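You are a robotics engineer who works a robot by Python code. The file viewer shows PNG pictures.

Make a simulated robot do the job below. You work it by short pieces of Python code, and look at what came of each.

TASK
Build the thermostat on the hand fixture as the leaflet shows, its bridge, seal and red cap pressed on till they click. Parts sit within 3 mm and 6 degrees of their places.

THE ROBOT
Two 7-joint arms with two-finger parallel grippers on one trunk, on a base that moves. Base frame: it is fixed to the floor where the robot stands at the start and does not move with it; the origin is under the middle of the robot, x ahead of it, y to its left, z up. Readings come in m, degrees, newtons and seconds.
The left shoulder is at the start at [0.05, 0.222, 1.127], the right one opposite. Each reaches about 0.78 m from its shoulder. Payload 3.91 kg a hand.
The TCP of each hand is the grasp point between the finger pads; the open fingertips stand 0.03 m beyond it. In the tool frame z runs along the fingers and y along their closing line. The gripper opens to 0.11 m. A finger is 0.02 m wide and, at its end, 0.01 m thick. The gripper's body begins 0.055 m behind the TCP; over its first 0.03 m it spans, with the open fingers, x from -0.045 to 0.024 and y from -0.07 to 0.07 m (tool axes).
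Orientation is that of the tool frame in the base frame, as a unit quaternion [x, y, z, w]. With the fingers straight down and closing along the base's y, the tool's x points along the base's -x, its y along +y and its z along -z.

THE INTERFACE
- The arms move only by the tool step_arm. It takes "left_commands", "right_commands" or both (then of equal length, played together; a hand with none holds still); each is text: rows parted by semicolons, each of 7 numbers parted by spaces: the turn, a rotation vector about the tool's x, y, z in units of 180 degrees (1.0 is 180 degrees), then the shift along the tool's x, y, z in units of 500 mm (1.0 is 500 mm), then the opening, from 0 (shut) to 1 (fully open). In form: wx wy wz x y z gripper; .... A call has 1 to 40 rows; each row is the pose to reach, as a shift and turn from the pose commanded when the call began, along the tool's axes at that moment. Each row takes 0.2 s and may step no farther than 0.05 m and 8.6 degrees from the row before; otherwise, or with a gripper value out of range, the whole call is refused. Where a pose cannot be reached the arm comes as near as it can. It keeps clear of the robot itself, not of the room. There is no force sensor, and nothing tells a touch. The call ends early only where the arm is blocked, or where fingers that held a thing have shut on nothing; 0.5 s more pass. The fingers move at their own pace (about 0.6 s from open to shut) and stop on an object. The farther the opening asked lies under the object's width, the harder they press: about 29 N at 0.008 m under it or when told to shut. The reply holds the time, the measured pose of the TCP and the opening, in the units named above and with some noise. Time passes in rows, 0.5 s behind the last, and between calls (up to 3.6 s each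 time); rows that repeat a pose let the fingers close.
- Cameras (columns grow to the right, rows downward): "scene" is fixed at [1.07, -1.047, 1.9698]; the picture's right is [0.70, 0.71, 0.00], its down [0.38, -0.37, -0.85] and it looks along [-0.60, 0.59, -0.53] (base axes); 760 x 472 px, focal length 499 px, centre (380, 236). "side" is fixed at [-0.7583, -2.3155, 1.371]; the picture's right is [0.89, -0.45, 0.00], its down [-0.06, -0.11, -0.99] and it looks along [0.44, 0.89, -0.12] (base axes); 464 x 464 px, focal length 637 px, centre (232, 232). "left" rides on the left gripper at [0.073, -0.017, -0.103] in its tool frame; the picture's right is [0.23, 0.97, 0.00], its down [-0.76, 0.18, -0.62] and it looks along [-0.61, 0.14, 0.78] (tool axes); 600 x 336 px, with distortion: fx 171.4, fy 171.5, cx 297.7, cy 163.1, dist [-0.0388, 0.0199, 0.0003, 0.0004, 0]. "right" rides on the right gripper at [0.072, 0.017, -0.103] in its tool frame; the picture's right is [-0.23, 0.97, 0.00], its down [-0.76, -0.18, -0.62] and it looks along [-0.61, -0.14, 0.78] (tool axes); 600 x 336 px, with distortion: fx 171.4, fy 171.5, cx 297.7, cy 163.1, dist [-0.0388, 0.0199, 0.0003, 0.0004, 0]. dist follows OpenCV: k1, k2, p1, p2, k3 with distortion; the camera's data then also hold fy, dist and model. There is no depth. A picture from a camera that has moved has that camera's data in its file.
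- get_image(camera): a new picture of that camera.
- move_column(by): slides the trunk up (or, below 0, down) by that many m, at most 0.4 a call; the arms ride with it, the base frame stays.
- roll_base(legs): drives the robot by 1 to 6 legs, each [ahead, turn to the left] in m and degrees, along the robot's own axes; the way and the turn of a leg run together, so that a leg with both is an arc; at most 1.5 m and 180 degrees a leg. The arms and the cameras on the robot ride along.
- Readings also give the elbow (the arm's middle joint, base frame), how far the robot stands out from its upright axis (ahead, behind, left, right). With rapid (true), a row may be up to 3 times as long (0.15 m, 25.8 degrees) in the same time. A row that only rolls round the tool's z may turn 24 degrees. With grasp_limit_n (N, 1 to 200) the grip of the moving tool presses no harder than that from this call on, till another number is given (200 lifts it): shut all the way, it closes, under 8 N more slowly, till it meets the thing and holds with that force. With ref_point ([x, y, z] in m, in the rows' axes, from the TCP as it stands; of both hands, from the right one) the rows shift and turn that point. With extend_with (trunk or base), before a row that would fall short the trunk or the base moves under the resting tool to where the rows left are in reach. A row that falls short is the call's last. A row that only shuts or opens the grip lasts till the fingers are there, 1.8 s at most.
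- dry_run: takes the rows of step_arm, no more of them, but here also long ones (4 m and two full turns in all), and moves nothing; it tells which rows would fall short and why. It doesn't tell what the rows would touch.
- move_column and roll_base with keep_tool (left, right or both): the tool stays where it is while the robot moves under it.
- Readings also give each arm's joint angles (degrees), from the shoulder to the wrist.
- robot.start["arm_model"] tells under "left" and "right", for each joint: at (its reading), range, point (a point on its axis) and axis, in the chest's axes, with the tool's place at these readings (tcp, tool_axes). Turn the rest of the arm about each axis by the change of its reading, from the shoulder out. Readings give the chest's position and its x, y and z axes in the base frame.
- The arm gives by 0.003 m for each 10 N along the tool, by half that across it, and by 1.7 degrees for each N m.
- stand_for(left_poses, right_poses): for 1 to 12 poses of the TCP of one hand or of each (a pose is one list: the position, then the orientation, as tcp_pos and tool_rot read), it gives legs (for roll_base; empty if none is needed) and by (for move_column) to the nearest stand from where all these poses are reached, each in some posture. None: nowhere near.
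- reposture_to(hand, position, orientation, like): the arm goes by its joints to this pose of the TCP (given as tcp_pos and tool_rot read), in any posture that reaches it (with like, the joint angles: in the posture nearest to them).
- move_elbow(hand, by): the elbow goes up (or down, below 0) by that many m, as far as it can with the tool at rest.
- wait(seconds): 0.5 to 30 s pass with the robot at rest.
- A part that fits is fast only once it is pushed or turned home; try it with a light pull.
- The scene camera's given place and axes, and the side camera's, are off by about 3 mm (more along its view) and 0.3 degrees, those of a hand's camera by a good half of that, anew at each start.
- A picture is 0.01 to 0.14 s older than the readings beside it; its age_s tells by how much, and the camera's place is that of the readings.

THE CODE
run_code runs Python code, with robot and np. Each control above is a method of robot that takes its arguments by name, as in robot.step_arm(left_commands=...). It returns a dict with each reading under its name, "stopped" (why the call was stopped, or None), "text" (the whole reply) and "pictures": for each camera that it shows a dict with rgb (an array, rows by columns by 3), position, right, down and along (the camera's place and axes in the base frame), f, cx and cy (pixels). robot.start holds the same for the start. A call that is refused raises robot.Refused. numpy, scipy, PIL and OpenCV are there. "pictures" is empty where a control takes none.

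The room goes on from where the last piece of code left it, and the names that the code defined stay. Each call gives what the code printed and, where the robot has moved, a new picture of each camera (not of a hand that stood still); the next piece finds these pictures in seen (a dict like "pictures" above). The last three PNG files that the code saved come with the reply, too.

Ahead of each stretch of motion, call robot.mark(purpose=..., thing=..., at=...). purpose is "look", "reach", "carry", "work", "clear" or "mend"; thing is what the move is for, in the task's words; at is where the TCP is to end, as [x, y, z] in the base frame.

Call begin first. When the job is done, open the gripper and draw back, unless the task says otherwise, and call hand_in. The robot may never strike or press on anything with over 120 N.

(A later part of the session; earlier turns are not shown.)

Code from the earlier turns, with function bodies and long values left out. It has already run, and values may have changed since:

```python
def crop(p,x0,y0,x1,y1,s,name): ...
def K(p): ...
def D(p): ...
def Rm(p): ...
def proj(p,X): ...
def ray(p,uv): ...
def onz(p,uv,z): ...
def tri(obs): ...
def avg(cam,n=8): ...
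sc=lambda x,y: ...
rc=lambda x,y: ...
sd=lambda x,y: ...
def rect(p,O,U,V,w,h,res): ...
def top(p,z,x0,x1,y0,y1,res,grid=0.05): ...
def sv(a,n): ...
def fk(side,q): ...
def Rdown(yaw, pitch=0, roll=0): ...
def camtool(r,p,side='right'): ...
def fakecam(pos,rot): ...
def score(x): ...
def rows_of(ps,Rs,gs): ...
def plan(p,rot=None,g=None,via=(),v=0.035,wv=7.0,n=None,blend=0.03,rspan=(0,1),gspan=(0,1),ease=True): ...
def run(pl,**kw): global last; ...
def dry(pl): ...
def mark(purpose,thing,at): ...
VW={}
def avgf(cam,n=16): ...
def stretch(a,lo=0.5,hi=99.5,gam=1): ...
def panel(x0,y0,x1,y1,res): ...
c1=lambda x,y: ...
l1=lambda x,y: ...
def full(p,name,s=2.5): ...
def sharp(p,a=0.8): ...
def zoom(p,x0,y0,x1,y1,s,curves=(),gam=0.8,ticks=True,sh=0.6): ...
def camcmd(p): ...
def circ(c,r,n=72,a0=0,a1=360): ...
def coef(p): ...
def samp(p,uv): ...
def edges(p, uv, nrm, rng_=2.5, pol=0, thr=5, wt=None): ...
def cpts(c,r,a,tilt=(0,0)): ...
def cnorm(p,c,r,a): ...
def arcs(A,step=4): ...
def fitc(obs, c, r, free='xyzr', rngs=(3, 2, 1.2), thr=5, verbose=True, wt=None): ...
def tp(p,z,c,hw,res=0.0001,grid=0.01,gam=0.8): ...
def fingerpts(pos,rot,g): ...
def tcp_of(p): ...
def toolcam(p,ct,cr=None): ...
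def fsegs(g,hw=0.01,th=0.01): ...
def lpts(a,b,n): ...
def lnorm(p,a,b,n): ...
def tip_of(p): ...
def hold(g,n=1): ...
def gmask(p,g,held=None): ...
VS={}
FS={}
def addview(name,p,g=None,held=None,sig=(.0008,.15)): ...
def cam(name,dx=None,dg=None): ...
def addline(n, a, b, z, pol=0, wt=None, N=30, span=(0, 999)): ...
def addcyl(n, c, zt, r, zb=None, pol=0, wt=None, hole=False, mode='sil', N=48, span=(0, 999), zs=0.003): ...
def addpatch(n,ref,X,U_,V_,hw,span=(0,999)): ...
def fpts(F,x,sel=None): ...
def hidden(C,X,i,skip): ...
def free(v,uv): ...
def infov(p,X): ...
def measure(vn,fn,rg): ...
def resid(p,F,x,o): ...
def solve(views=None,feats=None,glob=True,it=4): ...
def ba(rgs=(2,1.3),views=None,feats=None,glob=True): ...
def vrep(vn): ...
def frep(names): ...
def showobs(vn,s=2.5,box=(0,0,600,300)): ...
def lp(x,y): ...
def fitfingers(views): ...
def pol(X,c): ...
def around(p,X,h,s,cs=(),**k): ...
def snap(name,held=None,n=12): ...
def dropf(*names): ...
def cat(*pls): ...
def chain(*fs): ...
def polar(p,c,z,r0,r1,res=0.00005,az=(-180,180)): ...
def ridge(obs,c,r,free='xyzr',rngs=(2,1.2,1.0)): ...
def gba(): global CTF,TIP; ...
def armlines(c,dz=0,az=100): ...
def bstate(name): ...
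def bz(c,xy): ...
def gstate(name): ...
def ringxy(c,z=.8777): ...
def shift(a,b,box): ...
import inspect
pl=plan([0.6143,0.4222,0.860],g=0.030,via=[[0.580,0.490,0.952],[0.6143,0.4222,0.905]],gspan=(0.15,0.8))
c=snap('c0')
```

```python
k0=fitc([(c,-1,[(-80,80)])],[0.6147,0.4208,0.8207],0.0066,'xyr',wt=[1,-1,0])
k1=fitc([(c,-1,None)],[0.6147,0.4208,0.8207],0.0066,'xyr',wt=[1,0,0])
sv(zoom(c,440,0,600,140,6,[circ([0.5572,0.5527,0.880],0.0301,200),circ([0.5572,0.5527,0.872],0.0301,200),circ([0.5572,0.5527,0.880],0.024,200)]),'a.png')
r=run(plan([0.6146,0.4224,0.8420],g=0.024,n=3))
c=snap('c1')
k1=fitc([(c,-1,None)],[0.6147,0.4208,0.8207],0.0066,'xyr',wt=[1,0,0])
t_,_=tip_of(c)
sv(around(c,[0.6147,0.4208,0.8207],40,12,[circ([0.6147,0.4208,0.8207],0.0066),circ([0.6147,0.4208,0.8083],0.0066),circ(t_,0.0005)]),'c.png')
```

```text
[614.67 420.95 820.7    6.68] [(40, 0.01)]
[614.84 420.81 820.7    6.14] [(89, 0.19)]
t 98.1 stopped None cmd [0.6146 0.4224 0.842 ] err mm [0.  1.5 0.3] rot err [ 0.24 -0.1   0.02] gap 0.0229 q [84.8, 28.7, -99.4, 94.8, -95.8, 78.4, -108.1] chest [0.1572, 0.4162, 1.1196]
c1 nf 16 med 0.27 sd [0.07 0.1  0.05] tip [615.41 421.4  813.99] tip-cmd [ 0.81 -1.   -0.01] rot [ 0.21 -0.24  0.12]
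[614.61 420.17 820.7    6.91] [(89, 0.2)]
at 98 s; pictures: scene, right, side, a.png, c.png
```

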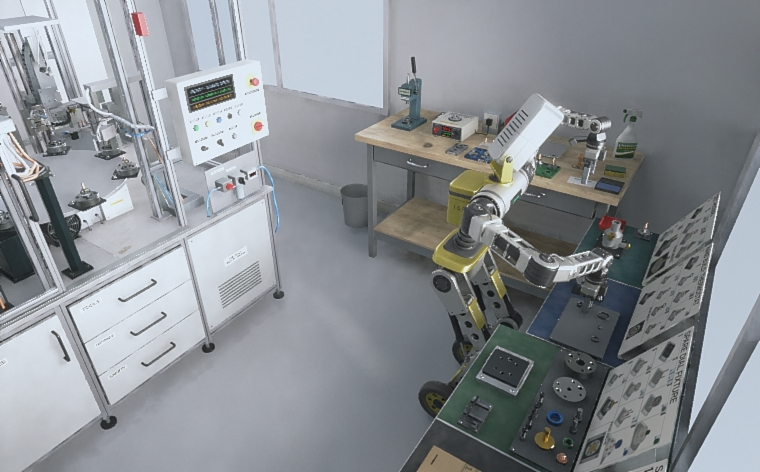

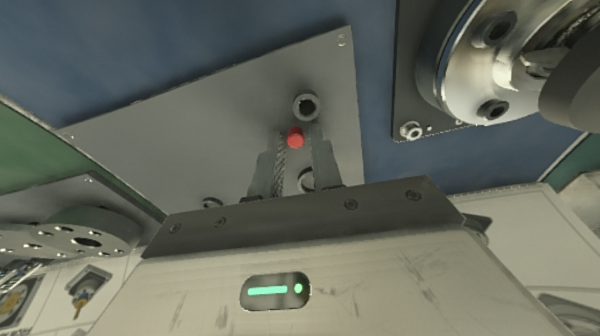

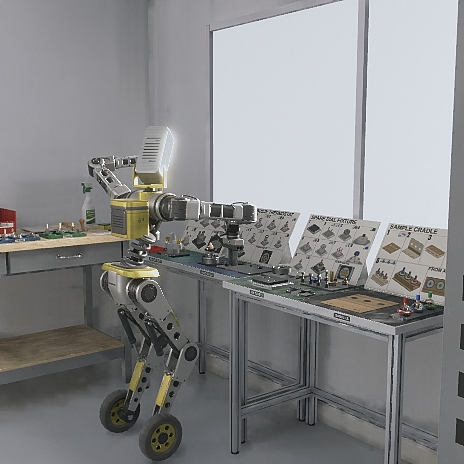

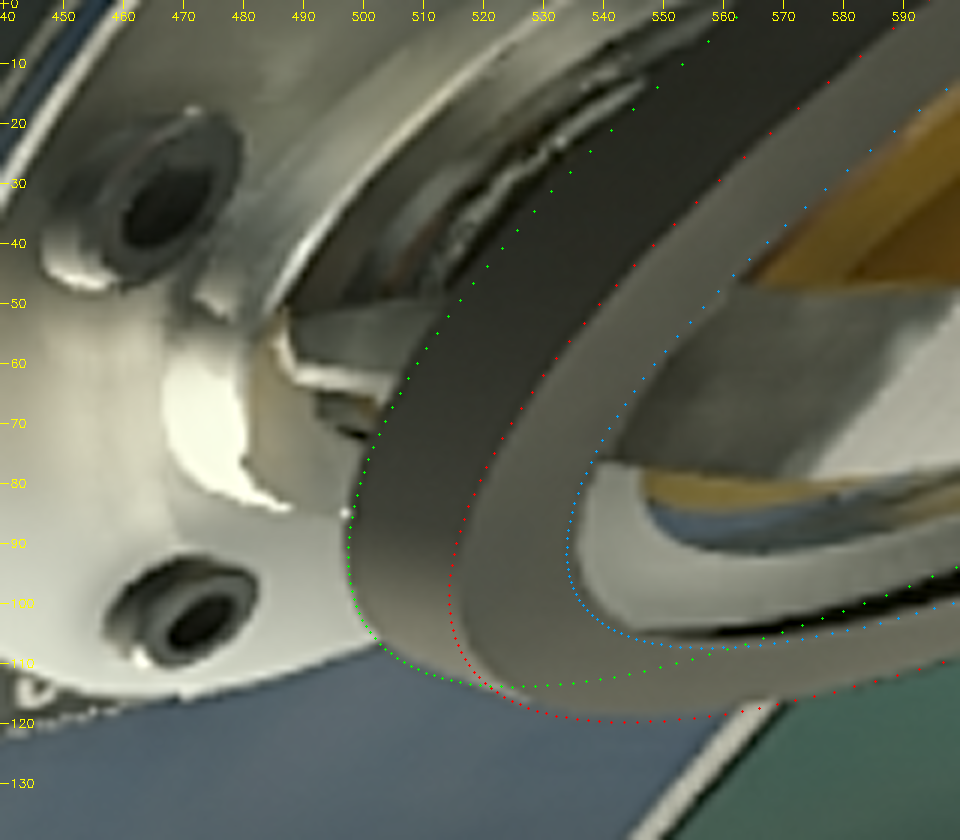

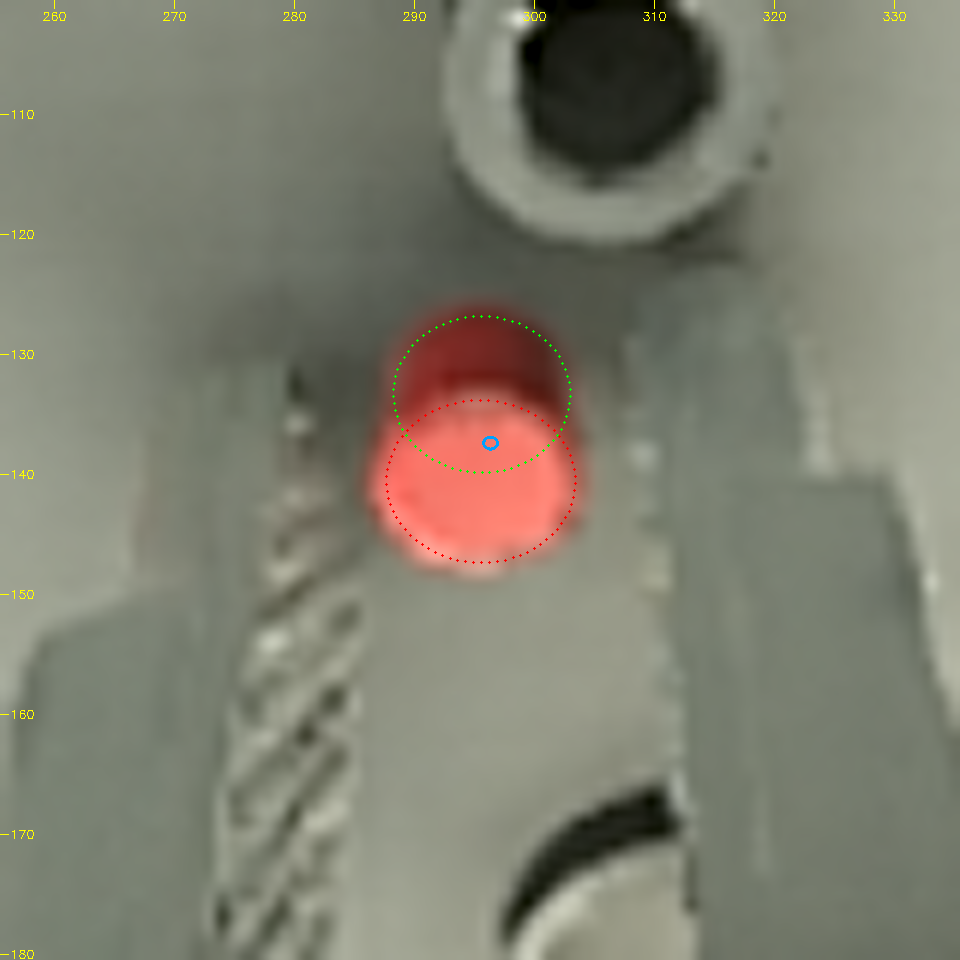

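```python
FS['cap']['span']=(0,len(VS)-1)
r=run(hold(0.0),grasp_limit_n=7)
c=snap('c2',(.008,.018,.036))
t_,Rt=tip_of(c)
k2=fitc([(c,-1,[(-60,60)])],[0.6147,0.4212,0.8207],0.0068,'xy',wt=[1,-1,0])
k2b=fitc([(c,-1,[(120,240)])],[0.6147,0.4212,0.8083],0.0068,'xy',wt=[1,-1,0])
print((k2[:3]-t_)*1000,(k2b[:3]-t_)*1000)
sv(around(c,[0.6147,0.4208,0.8207],30,16,[circ(k2[:3],k2[3]),circ(k2b[:3],k2b[3]),circ(t_,0.0005)]),'c.png')
```

```text
t 99.1 stopped None cmd [0.6146 0.4224 0.842 ] err mm [-0.1  1.4  0.3] rot err [ 0.24 -0.1   0.02] gap 0.0139 q [84.8, 28.7, -99.4, 94.9, -95.8, 78.4, -108.0] chest [0.1572, 0.4162, 1.1196]
c2 nf 15 med 0.30 sd [0.07 0.1  0.05] tip [615.36 421.34 814.02] tip-cmd [ 0.76 -1.06  0.02] rot [ 0.21 -0.25  0.1 ]
[614.6  420.24 820.7    6.8 ] [(30, 0.05)]
[614.24 421.17 808.3    6.8 ] [(30, 0.09)]
[-0.7659 -1.0944  6.6825] [-1.1217 -0.1681 -5.7175]
at 99 s; pictures: scene, right, side, c.png
```

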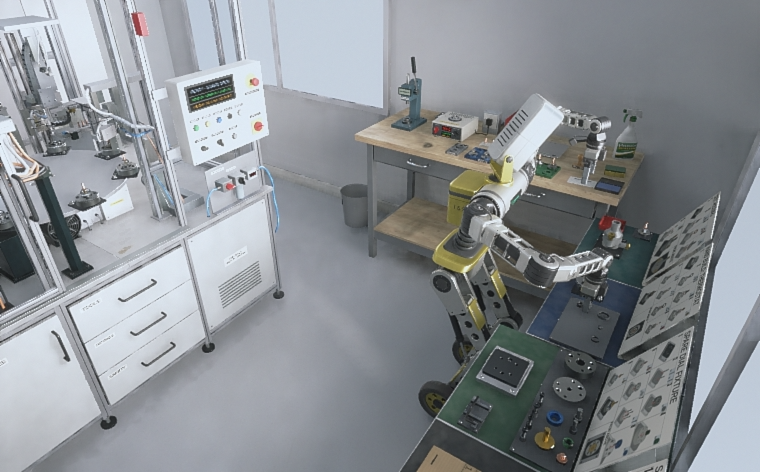

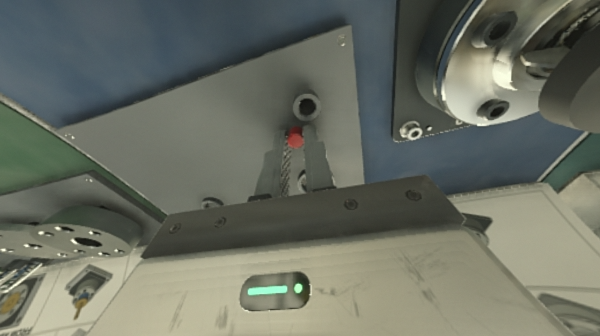

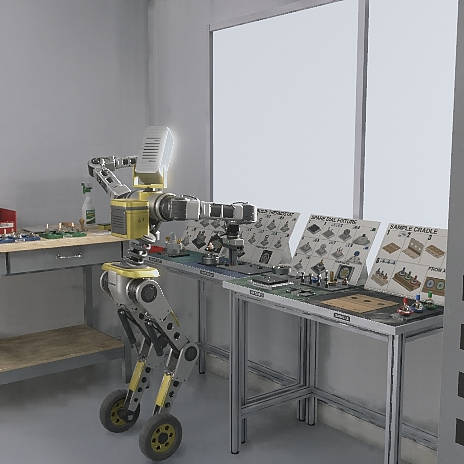

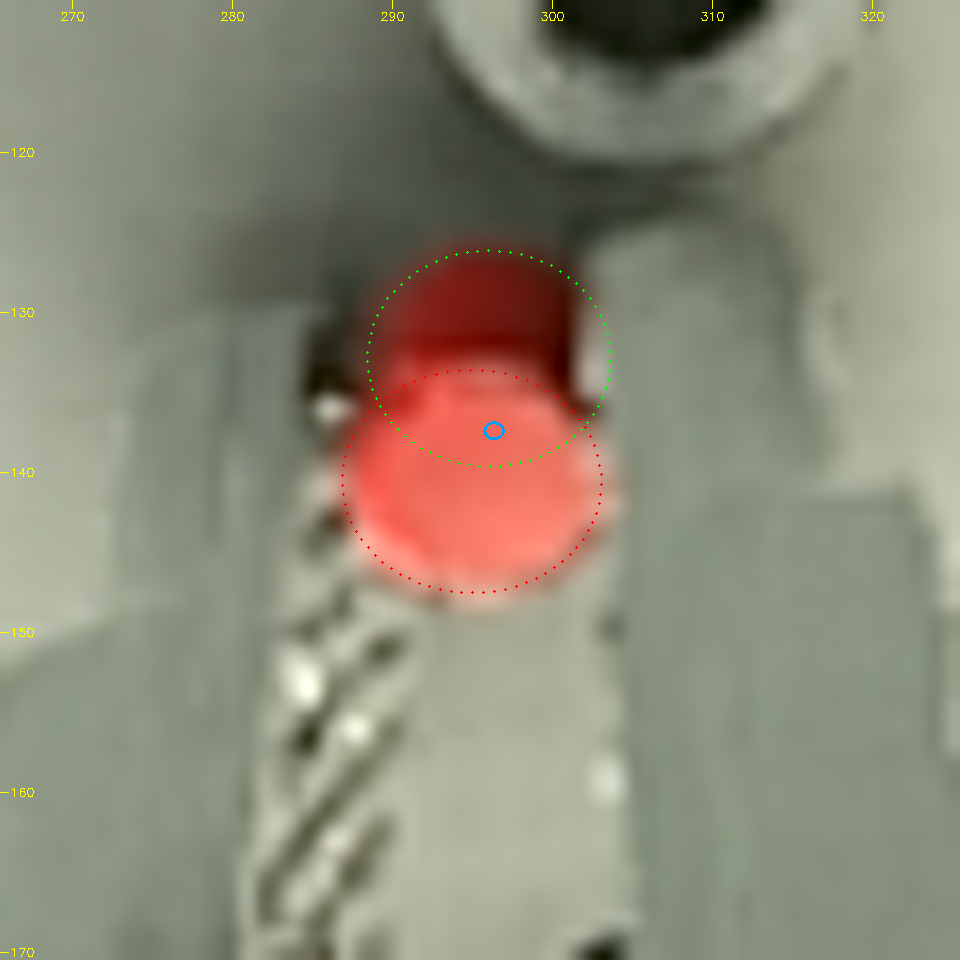

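```python
P0=np.array([0.5572,0.5527,0.908])
ims=[]
for n in ['b13','b14','g0','g1','g2','g3','g4','g5','g6','g7','sealoff']:
    cc=cam(n); uv=proj(cc,P0[None])[0]; print(n,uv.round(1),(tip_of(cc)[0]*1000).round(1))
    if 20<uv[0]<580 and 20<uv[1]<316:
        ims.append(around(cc,[0.5572,0.5527,0.903],16,12,[circ(P0,0.0035,24),circ([0.5572,0.5527,0.8952],0.0109,36)]))
print([i.shape for i in ims])
while len(ims)%3: ims.append(0*ims[0])
sv(np.vstack([np.hstack(ims[i:i+3]) for i in range(0,len(ims),3)]),'a.png')
```

```text
b13 [295.9 153.8] [557.5 552.9 883.1]
b14 [297.1 128.9] [557.2 552.1 923.7]
g0 [118036.6 -23939.2] [631.  294.7 834.2]
g1 [5295846.1 -778989.6] [630.4 295.4 811.7]
g2 [296.8 152.4] [557.2 552.3 885.4]
g3 [296.2 161.6] [556.6 552.8 874.9]
g4 [296.1 162.1] [556.7 552.9 874.3]
g5 [296. 161.] [556.6 552.9 875.6]
g6 [296. 161.] [556.6 552.9 875.6]
g7 [296.  159.1] [556.7 552.9 877.8]
sealoff [297.  130.5] [555.5 552.4 923.8]
[(384, 384, 3), (384, 384, 3), (384, 384, 3), (384, 384, 3), (384, 384, 3), (384, 384, 3), (384, 384, 3), (384, 384, 3), (384, 384, 3)]
at 99 s; pictures: a.png
```

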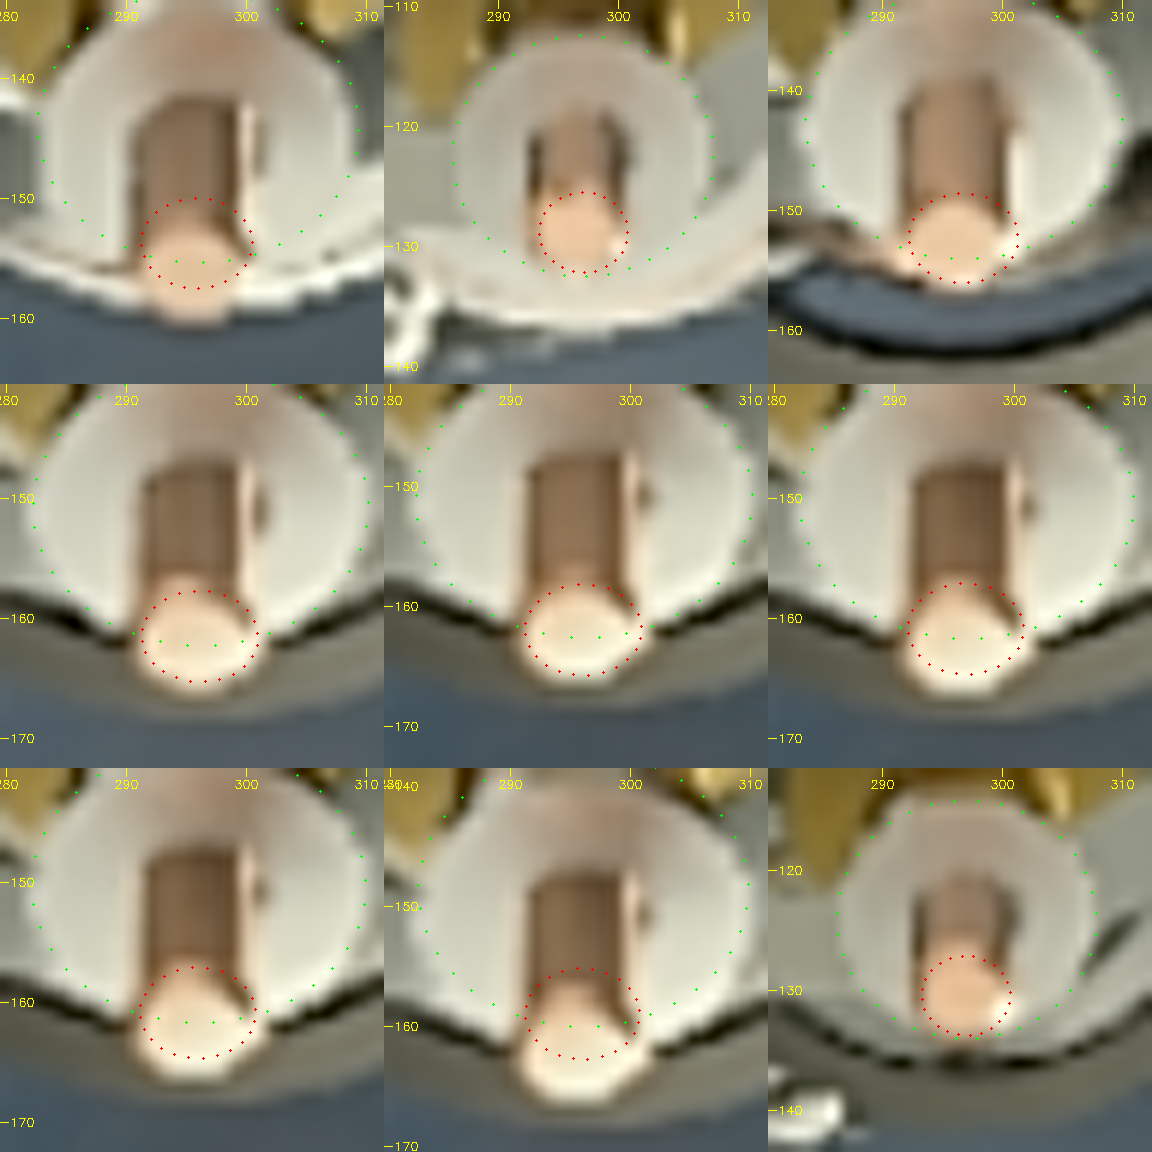

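```python
tc2=t_.copy()
mark('carry','red cap',[0.5572,0.5535,0.930])
r=run(plan([0.582,0.495,0.952],via=[[0.6146,0.4224,0.915]]),grasp_limit_n=200)
c=snap('c3',(.008,.018,.036))
t_,Rt=tip_of(c); d_=t_-tc2
k3=fitc([(c,-1,[(-60,60)])],k2[:3]+d_,0.0068,'xy',wt=[1,-1,0])
k3b=fitc([(c,-1,[(120,240)])],k2b[:3]+d_,0.0068,'xy',wt=[1,-1,0])
print((k3[:3]-t_)*1000,(k3b[:3]-t_)*1000)
sv(around(c,k3[:3],30,16,[circ(k2[:3]+d_,k2[3]),circ(k2b[:3]+d_,k2b[3]),circ(t_,0.0005)]),'c.png')
A0=np.array([0.5572,0.5526,0])
sv(around(c,[0.5572,0.5527,0.89],48,10,[circ(A0+[0,0,0.908],0.0035,24),circ(A0+[0,0,0.8952],0.0109),circ(A0+[0,0,0.8952],0.0035,24),circ(A0+[0,0,0.880],0.0301,120)]),'a.png')
```

```text
t 100.7 stopped None cmd [0.582 0.495 0.952] err mm [0.2 0.6 1.4] rot err [ 0.01 -0.11  0.02] gap 0.0133 q [95.9, 17.1, -92.7, 92.6, -84.5, 88.7, -99.8] chest [0.1585, 0.4169, 1.1176]
c3 nf 29 med 0.20 sd [0.08 0.16 0.04] tip [582.35 495.03 924.47] tip-cmd [0.35 0.03 0.47] rot [ 0.08 -0.21  0.11]
[581.34 494.49 931.16   6.8 ] [(30, 0.21)]
[581.18 494.7  918.76   6.8 ] [(30, 0.09)]
[-1.0106 -0.5393  6.6825] [-1.1718 -0.326  -5.7175]
at 101 s; pictures: scene, right, side, c.png, a.png
```

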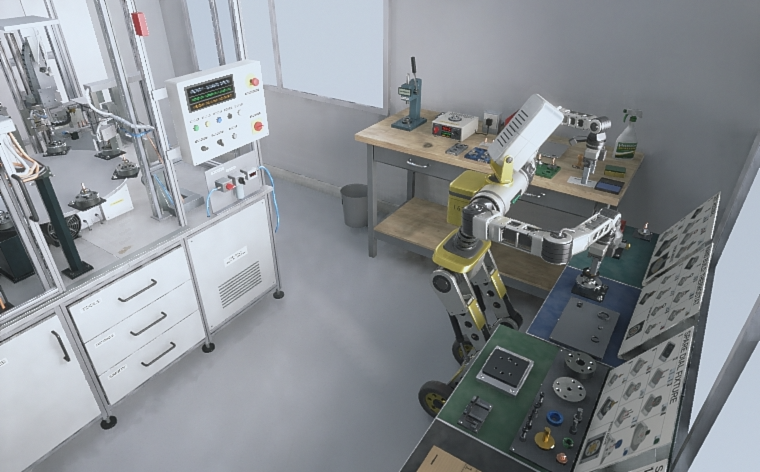

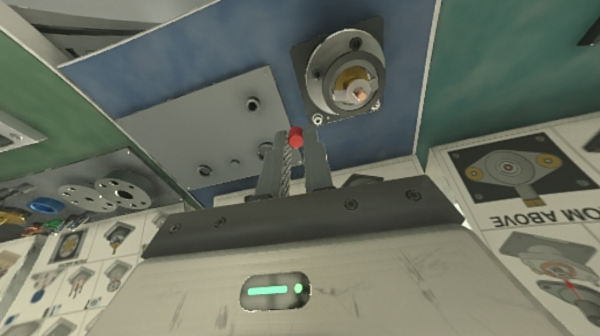

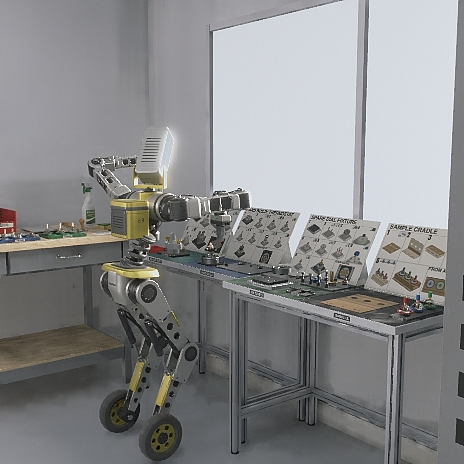

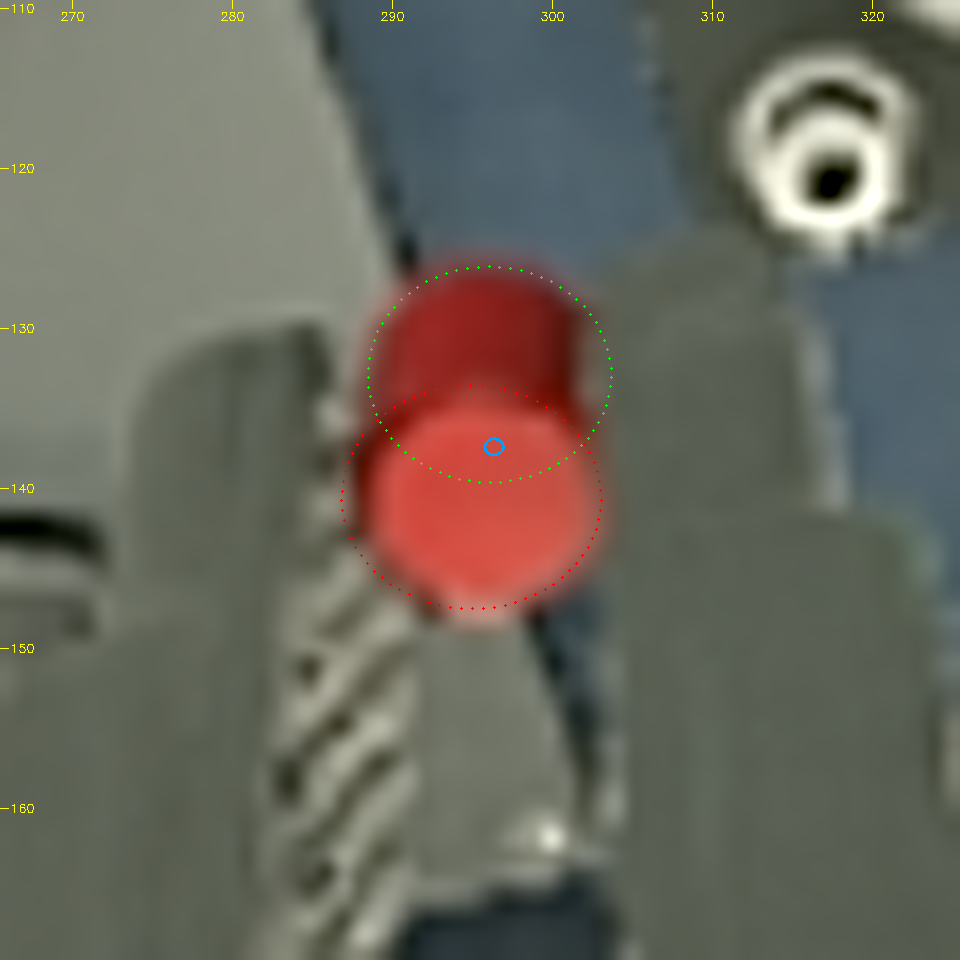

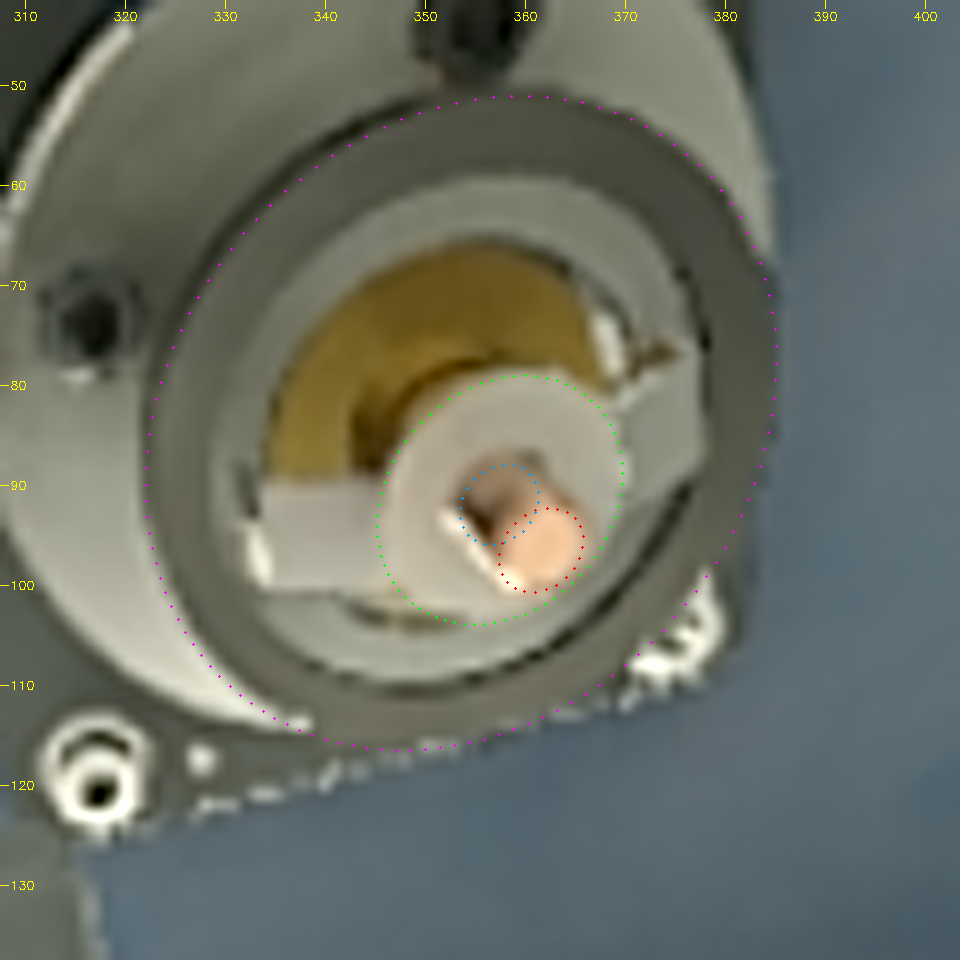

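```python
c3=c; cs_=cam('sealoff')
hb=fitc([(c3,-1,[(110,250),(290,360),(0,80)]),(cs_,-1,[(70,150),(210,300)])],[.5572,.5526,.8952],.0109,'xyzr',rngs=(2,1.5,1.2),thr=3)
pn=fitc([(c3,-1,None),(cs_,-1,None)],[.5572,.5526,.908],.0035,'xyzr',rngs=(2,1.5,1.2),thr=3,wt=[1,0,-1])
pn2=fitc([(c3,-1,None),(cs_,-1,None)],[.5572,.5526,.908],.0035,'xyzr',rngs=(2,1.5,1.2),thr=3,wt=[1,0,0])
si=fitc([(c3,-1,[(130,250)]),(cs_,-1,[(130,250)])],[.5572,.5526,.880],.0235,'xy',rngs=(2,1.5,1.2),thr=3)
ims=[around(cc,[0.5572,0.5527,0.902],17,15,cv) for cc in (c3,cs_) for cv in ([],[circ(pn[:3],pn[3],24),circ(hb[:3],hb[3]),circ(pn2[:3],pn2[3],24)])]
sv(np.vstack([np.hstack(ims[:2]),np.hstack(ims[2:])]),'a.png')
```

```text
[556.73 552.74 895.24  10.91] [(70, 0.19), (43, 0.11)]
[556.68 552.42 908.29   3.78] [(90, 0.09), (90, 0.2)]
[557.76 552.78 907.09   3.68] [(84, 0.24), (86, 0.38)]
[556.61 552.65 880.    23.5 ] [(30, 0.1), (24, 0.11)]
at 101 s; pictures: a.png
```

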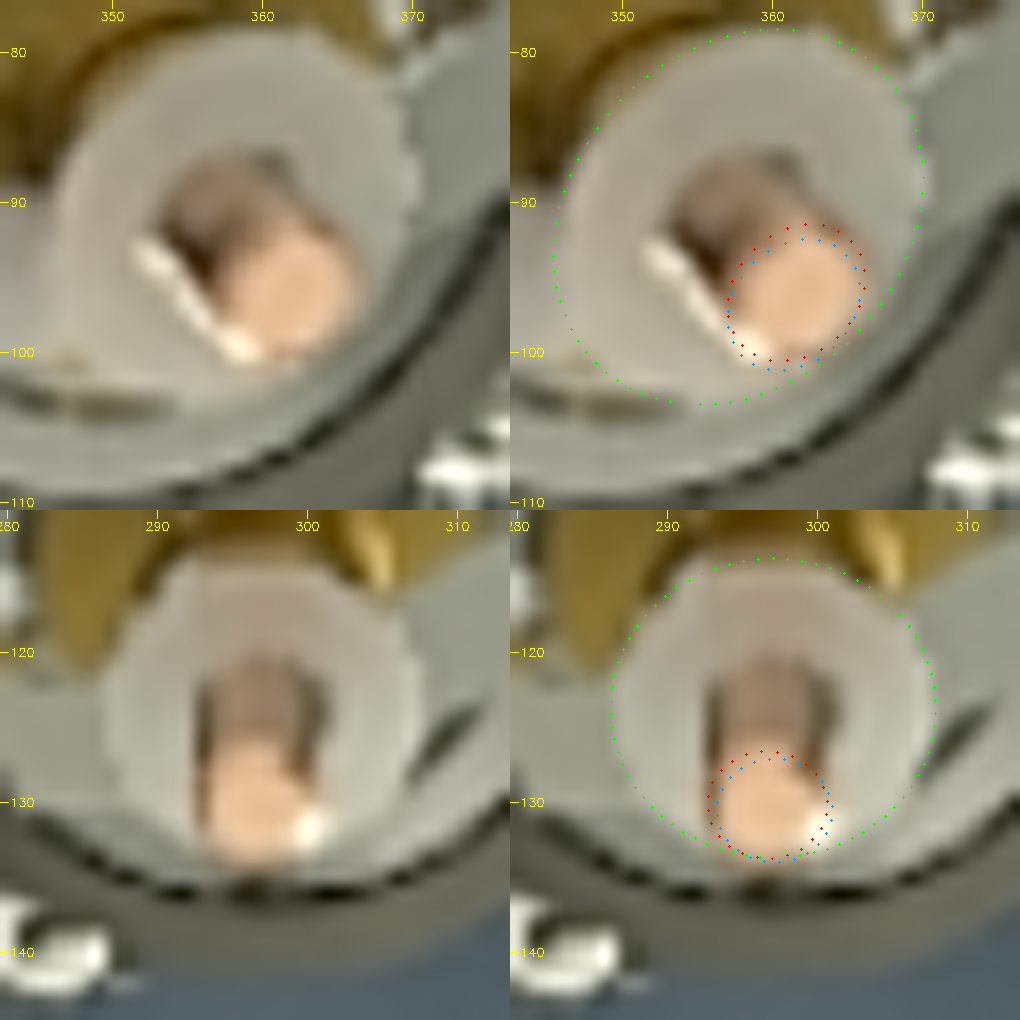

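```python
PIN=np.array([0.55675,0.5525,0.9083]); COFF=np.array([-0.00085,-0.00035,-0.0057]); tc3=t_.copy()
r=run(plan([0.5570,0.5534,0.9445],via=[[0.5570,0.5534,0.953]],n=5))
def cstate(name):
    c=snap(name,(.008,.018,.036)); t_,_=tip_of(c); d_=t_-tc3
    a_=fitc([(c,-1,[(-60,60)])],k3[:3]+d_,0.0068,'xy',wt=[1,-1,0],verbose=False)
    b_=fitc([(c,-1,[(120,240)])],k3b[:3]+d_,0.0068,'xy',wt=[1,-1,0],verbose=False)
    print('cap bottom',((t_+COFF)*1000).round(2),'- pin',((t_+COFF-PIN)*1000).round(2),'top shift',((a_[:3]-k3[:3]-d_)*1000).round(2),'bottom shift',((b_[:3]-k3b[:3]-d_)*1000).round(2))
    cs=[circ(k3[:3]+d_,k3[3],40),circ(k3b[:3]+d_,k3b[3],40),circ(hb[:3],hb[3]),circ([PIN[0],PIN[1],hb[2]],.0037,24),circ(si[:3],si[3])]
    sv(np.hstack([zoom(c,262,95,330,165,12,gam=.7),zoom(c,262,95,330,165,12,cs,gam=.7)]),'b.png'); return c
c=cstate('c4')
```

```text
t 102.3 stopped None cmd [0.557  0.5534 0.9445] err mm [-1.8  1.4  1. ] rot err [ 0.24 -0.1   0.02] gap 0.0133 q [94.8, 6.2, -92.7, 85.8, -85.1, 88.0, -95.8] chest [0.1586, 0.4168, 1.1177]
c4 nf 29 med 0.10 sd [0.09 0.18 0.06] tip [557.25 553.14 916.41] tip-cmd [ 0.25 -0.26 -0.09] rot [ 0.19 -0.14  0.11]
cap bottom [556.4  552.79 910.71] - pin [-0.35  0.29  2.41] top shift [-0.01 -0.04  0.  ] bottom shift [0.03 0.21 0.  ]
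at 102 s; pictures: scene, right, side, b.png
```

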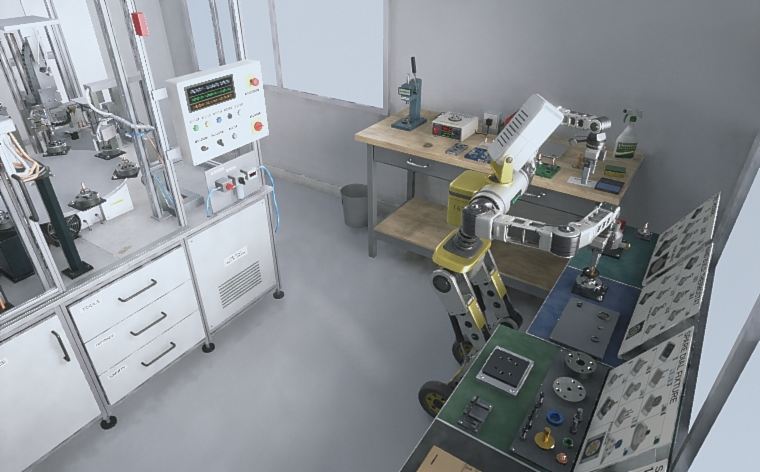

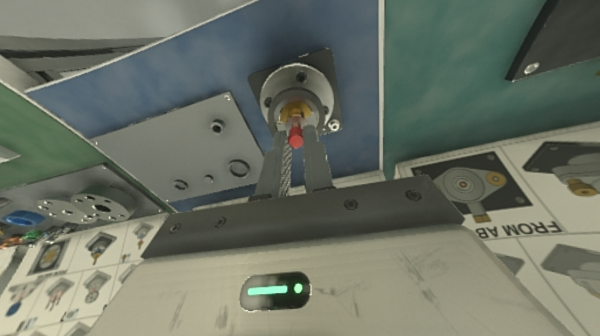

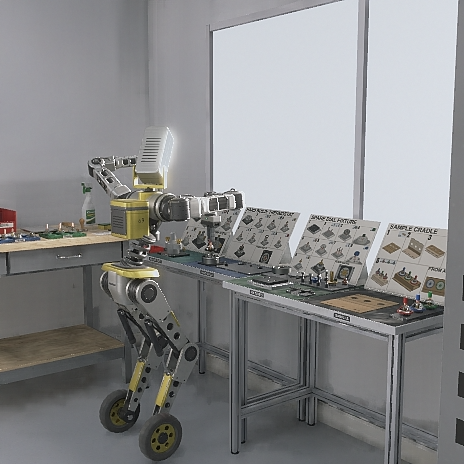

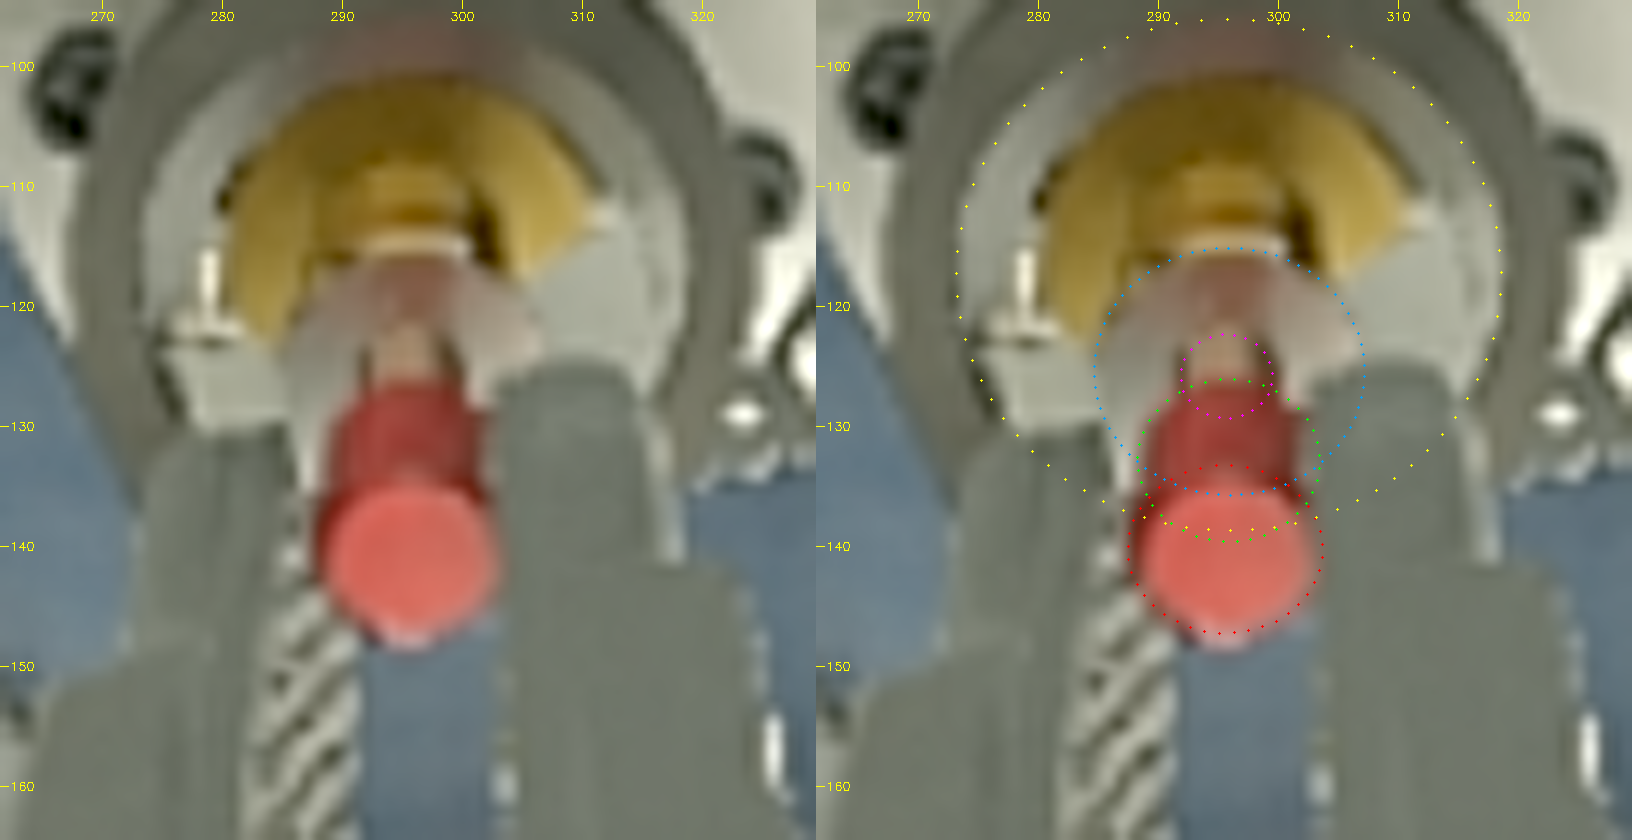

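```python
r=run(plan([0.5573,0.5532,0.9365],via=[[0.5573,0.5532,0.9432]],n=4))
c=cstate('c5')
```

```text
t 103.3 stopped None cmd [0.5573 0.5532 0.9365] err mm [-0.1 -0.1  1.4] rot err [ 0.12 -0.11  0.02] gap 0.0133 q [94.1, 6.2, -93.3, 85.9, -85.8, 87.4, -95.8] chest [0.1586, 0.4168, 1.1177]
c5 nf 28 med 0.20 sd [0.09 0.18 0.06] tip [557.64 552.6  908.96] tip-cmd [ 0.34 -0.6   0.46] rot [ 0.16 -0.19  0.12]
cap bottom [556.79 552.25 903.26] - pin [ 0.04 -0.25 -5.04] top shift [0.05 0.   0.  ] bottom shift [0.22 0.07 0.  ]
at 103 s; pictures: scene, right, side, b.png
```

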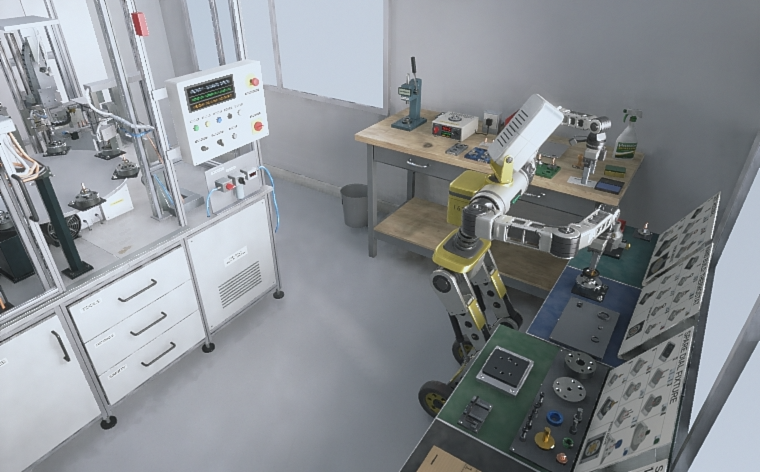

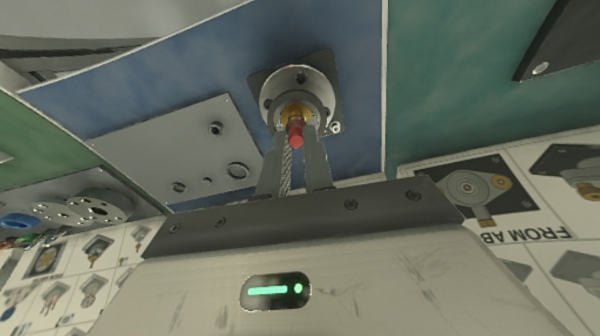

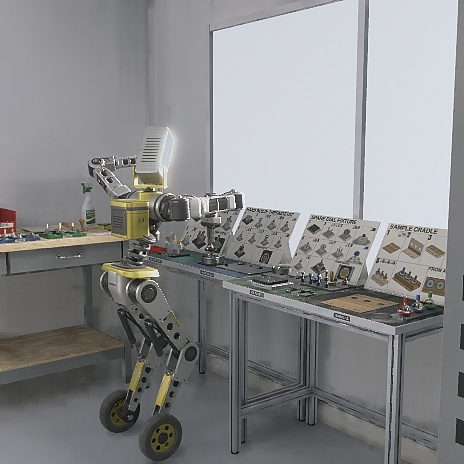

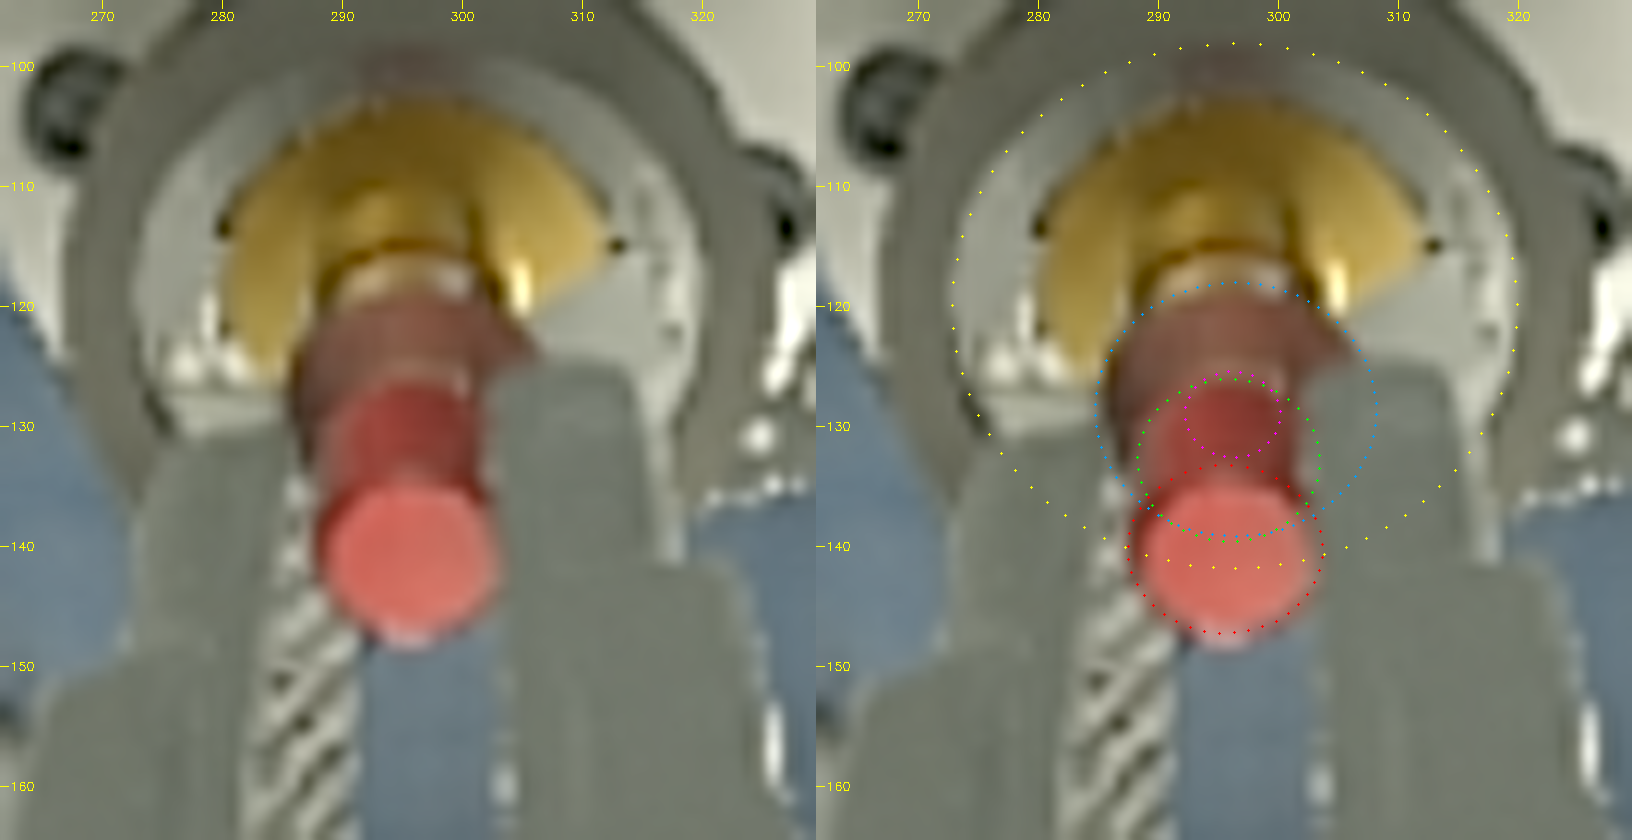

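```python
mark('work','red cap',[0.5573,0.5533,0.9300])
r=run(plan([0.5572,0.5533,0.9215],n=5))
c=cstate('c6')
```

```text
t 104.5 stopped None cmd [0.5572 0.5533 0.9215] err mm [-0.9  0.5 11.3] rot err [ 0.36 -0.2   0.02] gap 0.0133 q [93.6, 6.2, -93.5, 85.7, -86.4, 86.7, -95.9] chest [0.1557, 0.4166, 1.1191]
c6 nf 28 med 0.11 sd [0.09 0.17 0.05] tip [557.79 553.34 904.94] tip-cmd [ 0.59  0.04 11.44] rot [ 0.5  -0.37  0.14]
cap bottom [556.94 552.99 899.24] - pin [ 0.19  0.49 -9.06] top shift [0.31 0.02 0.  ] bottom shift [-0.07 -0.03  0.  ]
at 105 s; pictures: scene, right, side, b.png
```

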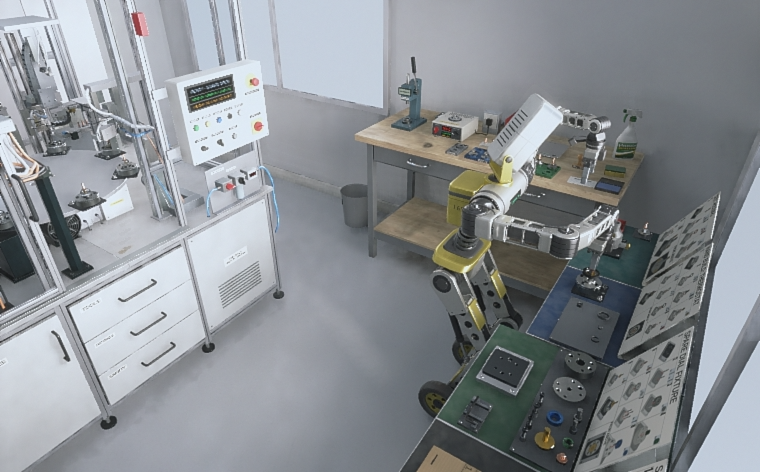

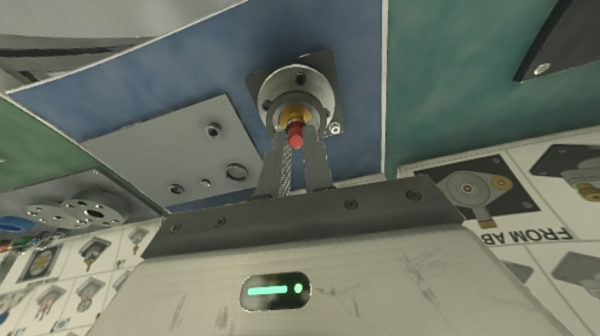

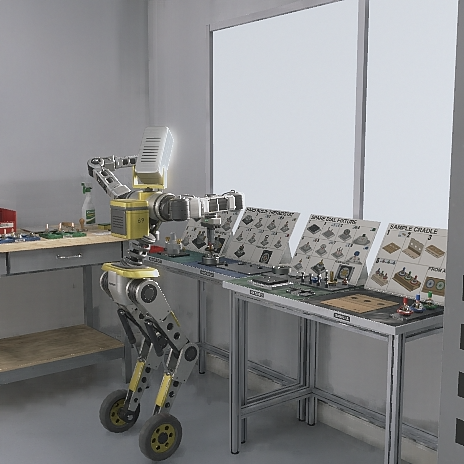

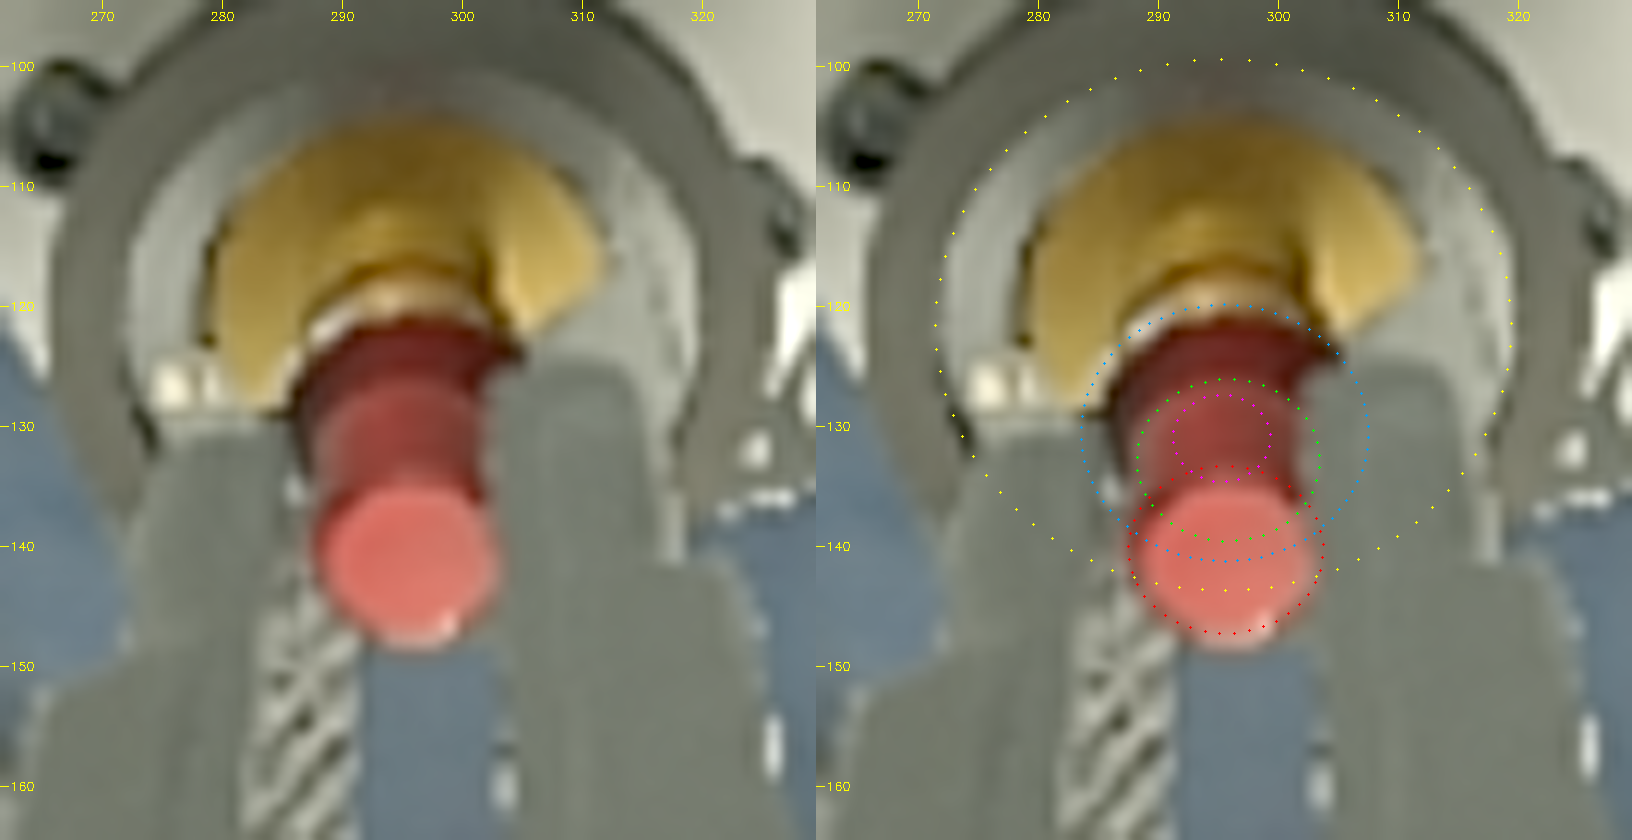

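```python
mark('work','red cap',[0.5573,0.5533,0.9382])
r=run(plan([0.5573,0.5533,0.9382],n=4))
c=cstate('c7')
c5_=cam('c5')
cs=[circ(hb[:3],hb[3]),circ(si[:3],si[3]),circ(si[:3],.0301)]
sv(np.hstack([zoom(c5_,258,85,334,160,11,cs,gam=.7),zoom(c,258,85,334,160,11,cs,gam=.7)]),'a.png')
for cc in (c5_,c):
    fitc([(cc,-1,[(130,250)])],si[:3],.0235,'yz',rngs=(2.5,1.5,1.2),thr=3)
```

```text
t 105.8 stopped None cmd [0.5573 0.5533 0.9382] err mm [ 0.1  0.3 -1.6] rot err [ 0.24 -0.21  0.02] gap 0.0133 q [94.2, 6.3, -93.2, 85.8, -85.8, 87.5, -95.8] chest [0.156, 0.4155, 1.1178]
c7 nf 27 med 0.20 sd [0.09 0.18 0.06] tip [558.   552.68 909.49] tip-cmd [ 0.7  -0.62 -0.71] rot [ 0.19 -0.16  0.13]
cap bottom [557.15 552.33 903.79] - pin [ 0.4  -0.17 -4.51] top shift [0.72 0.44 0.  ] bottom shift [ 0.21 -0.09  0.  ]
[556.61 552.49 879.76  23.5 ] [(21, 0.2)]
[556.61 552.62 883.37  23.5 ] [(25, 0.19)]
at 106 s; pictures: scene, right, side, b.png, a.png
```

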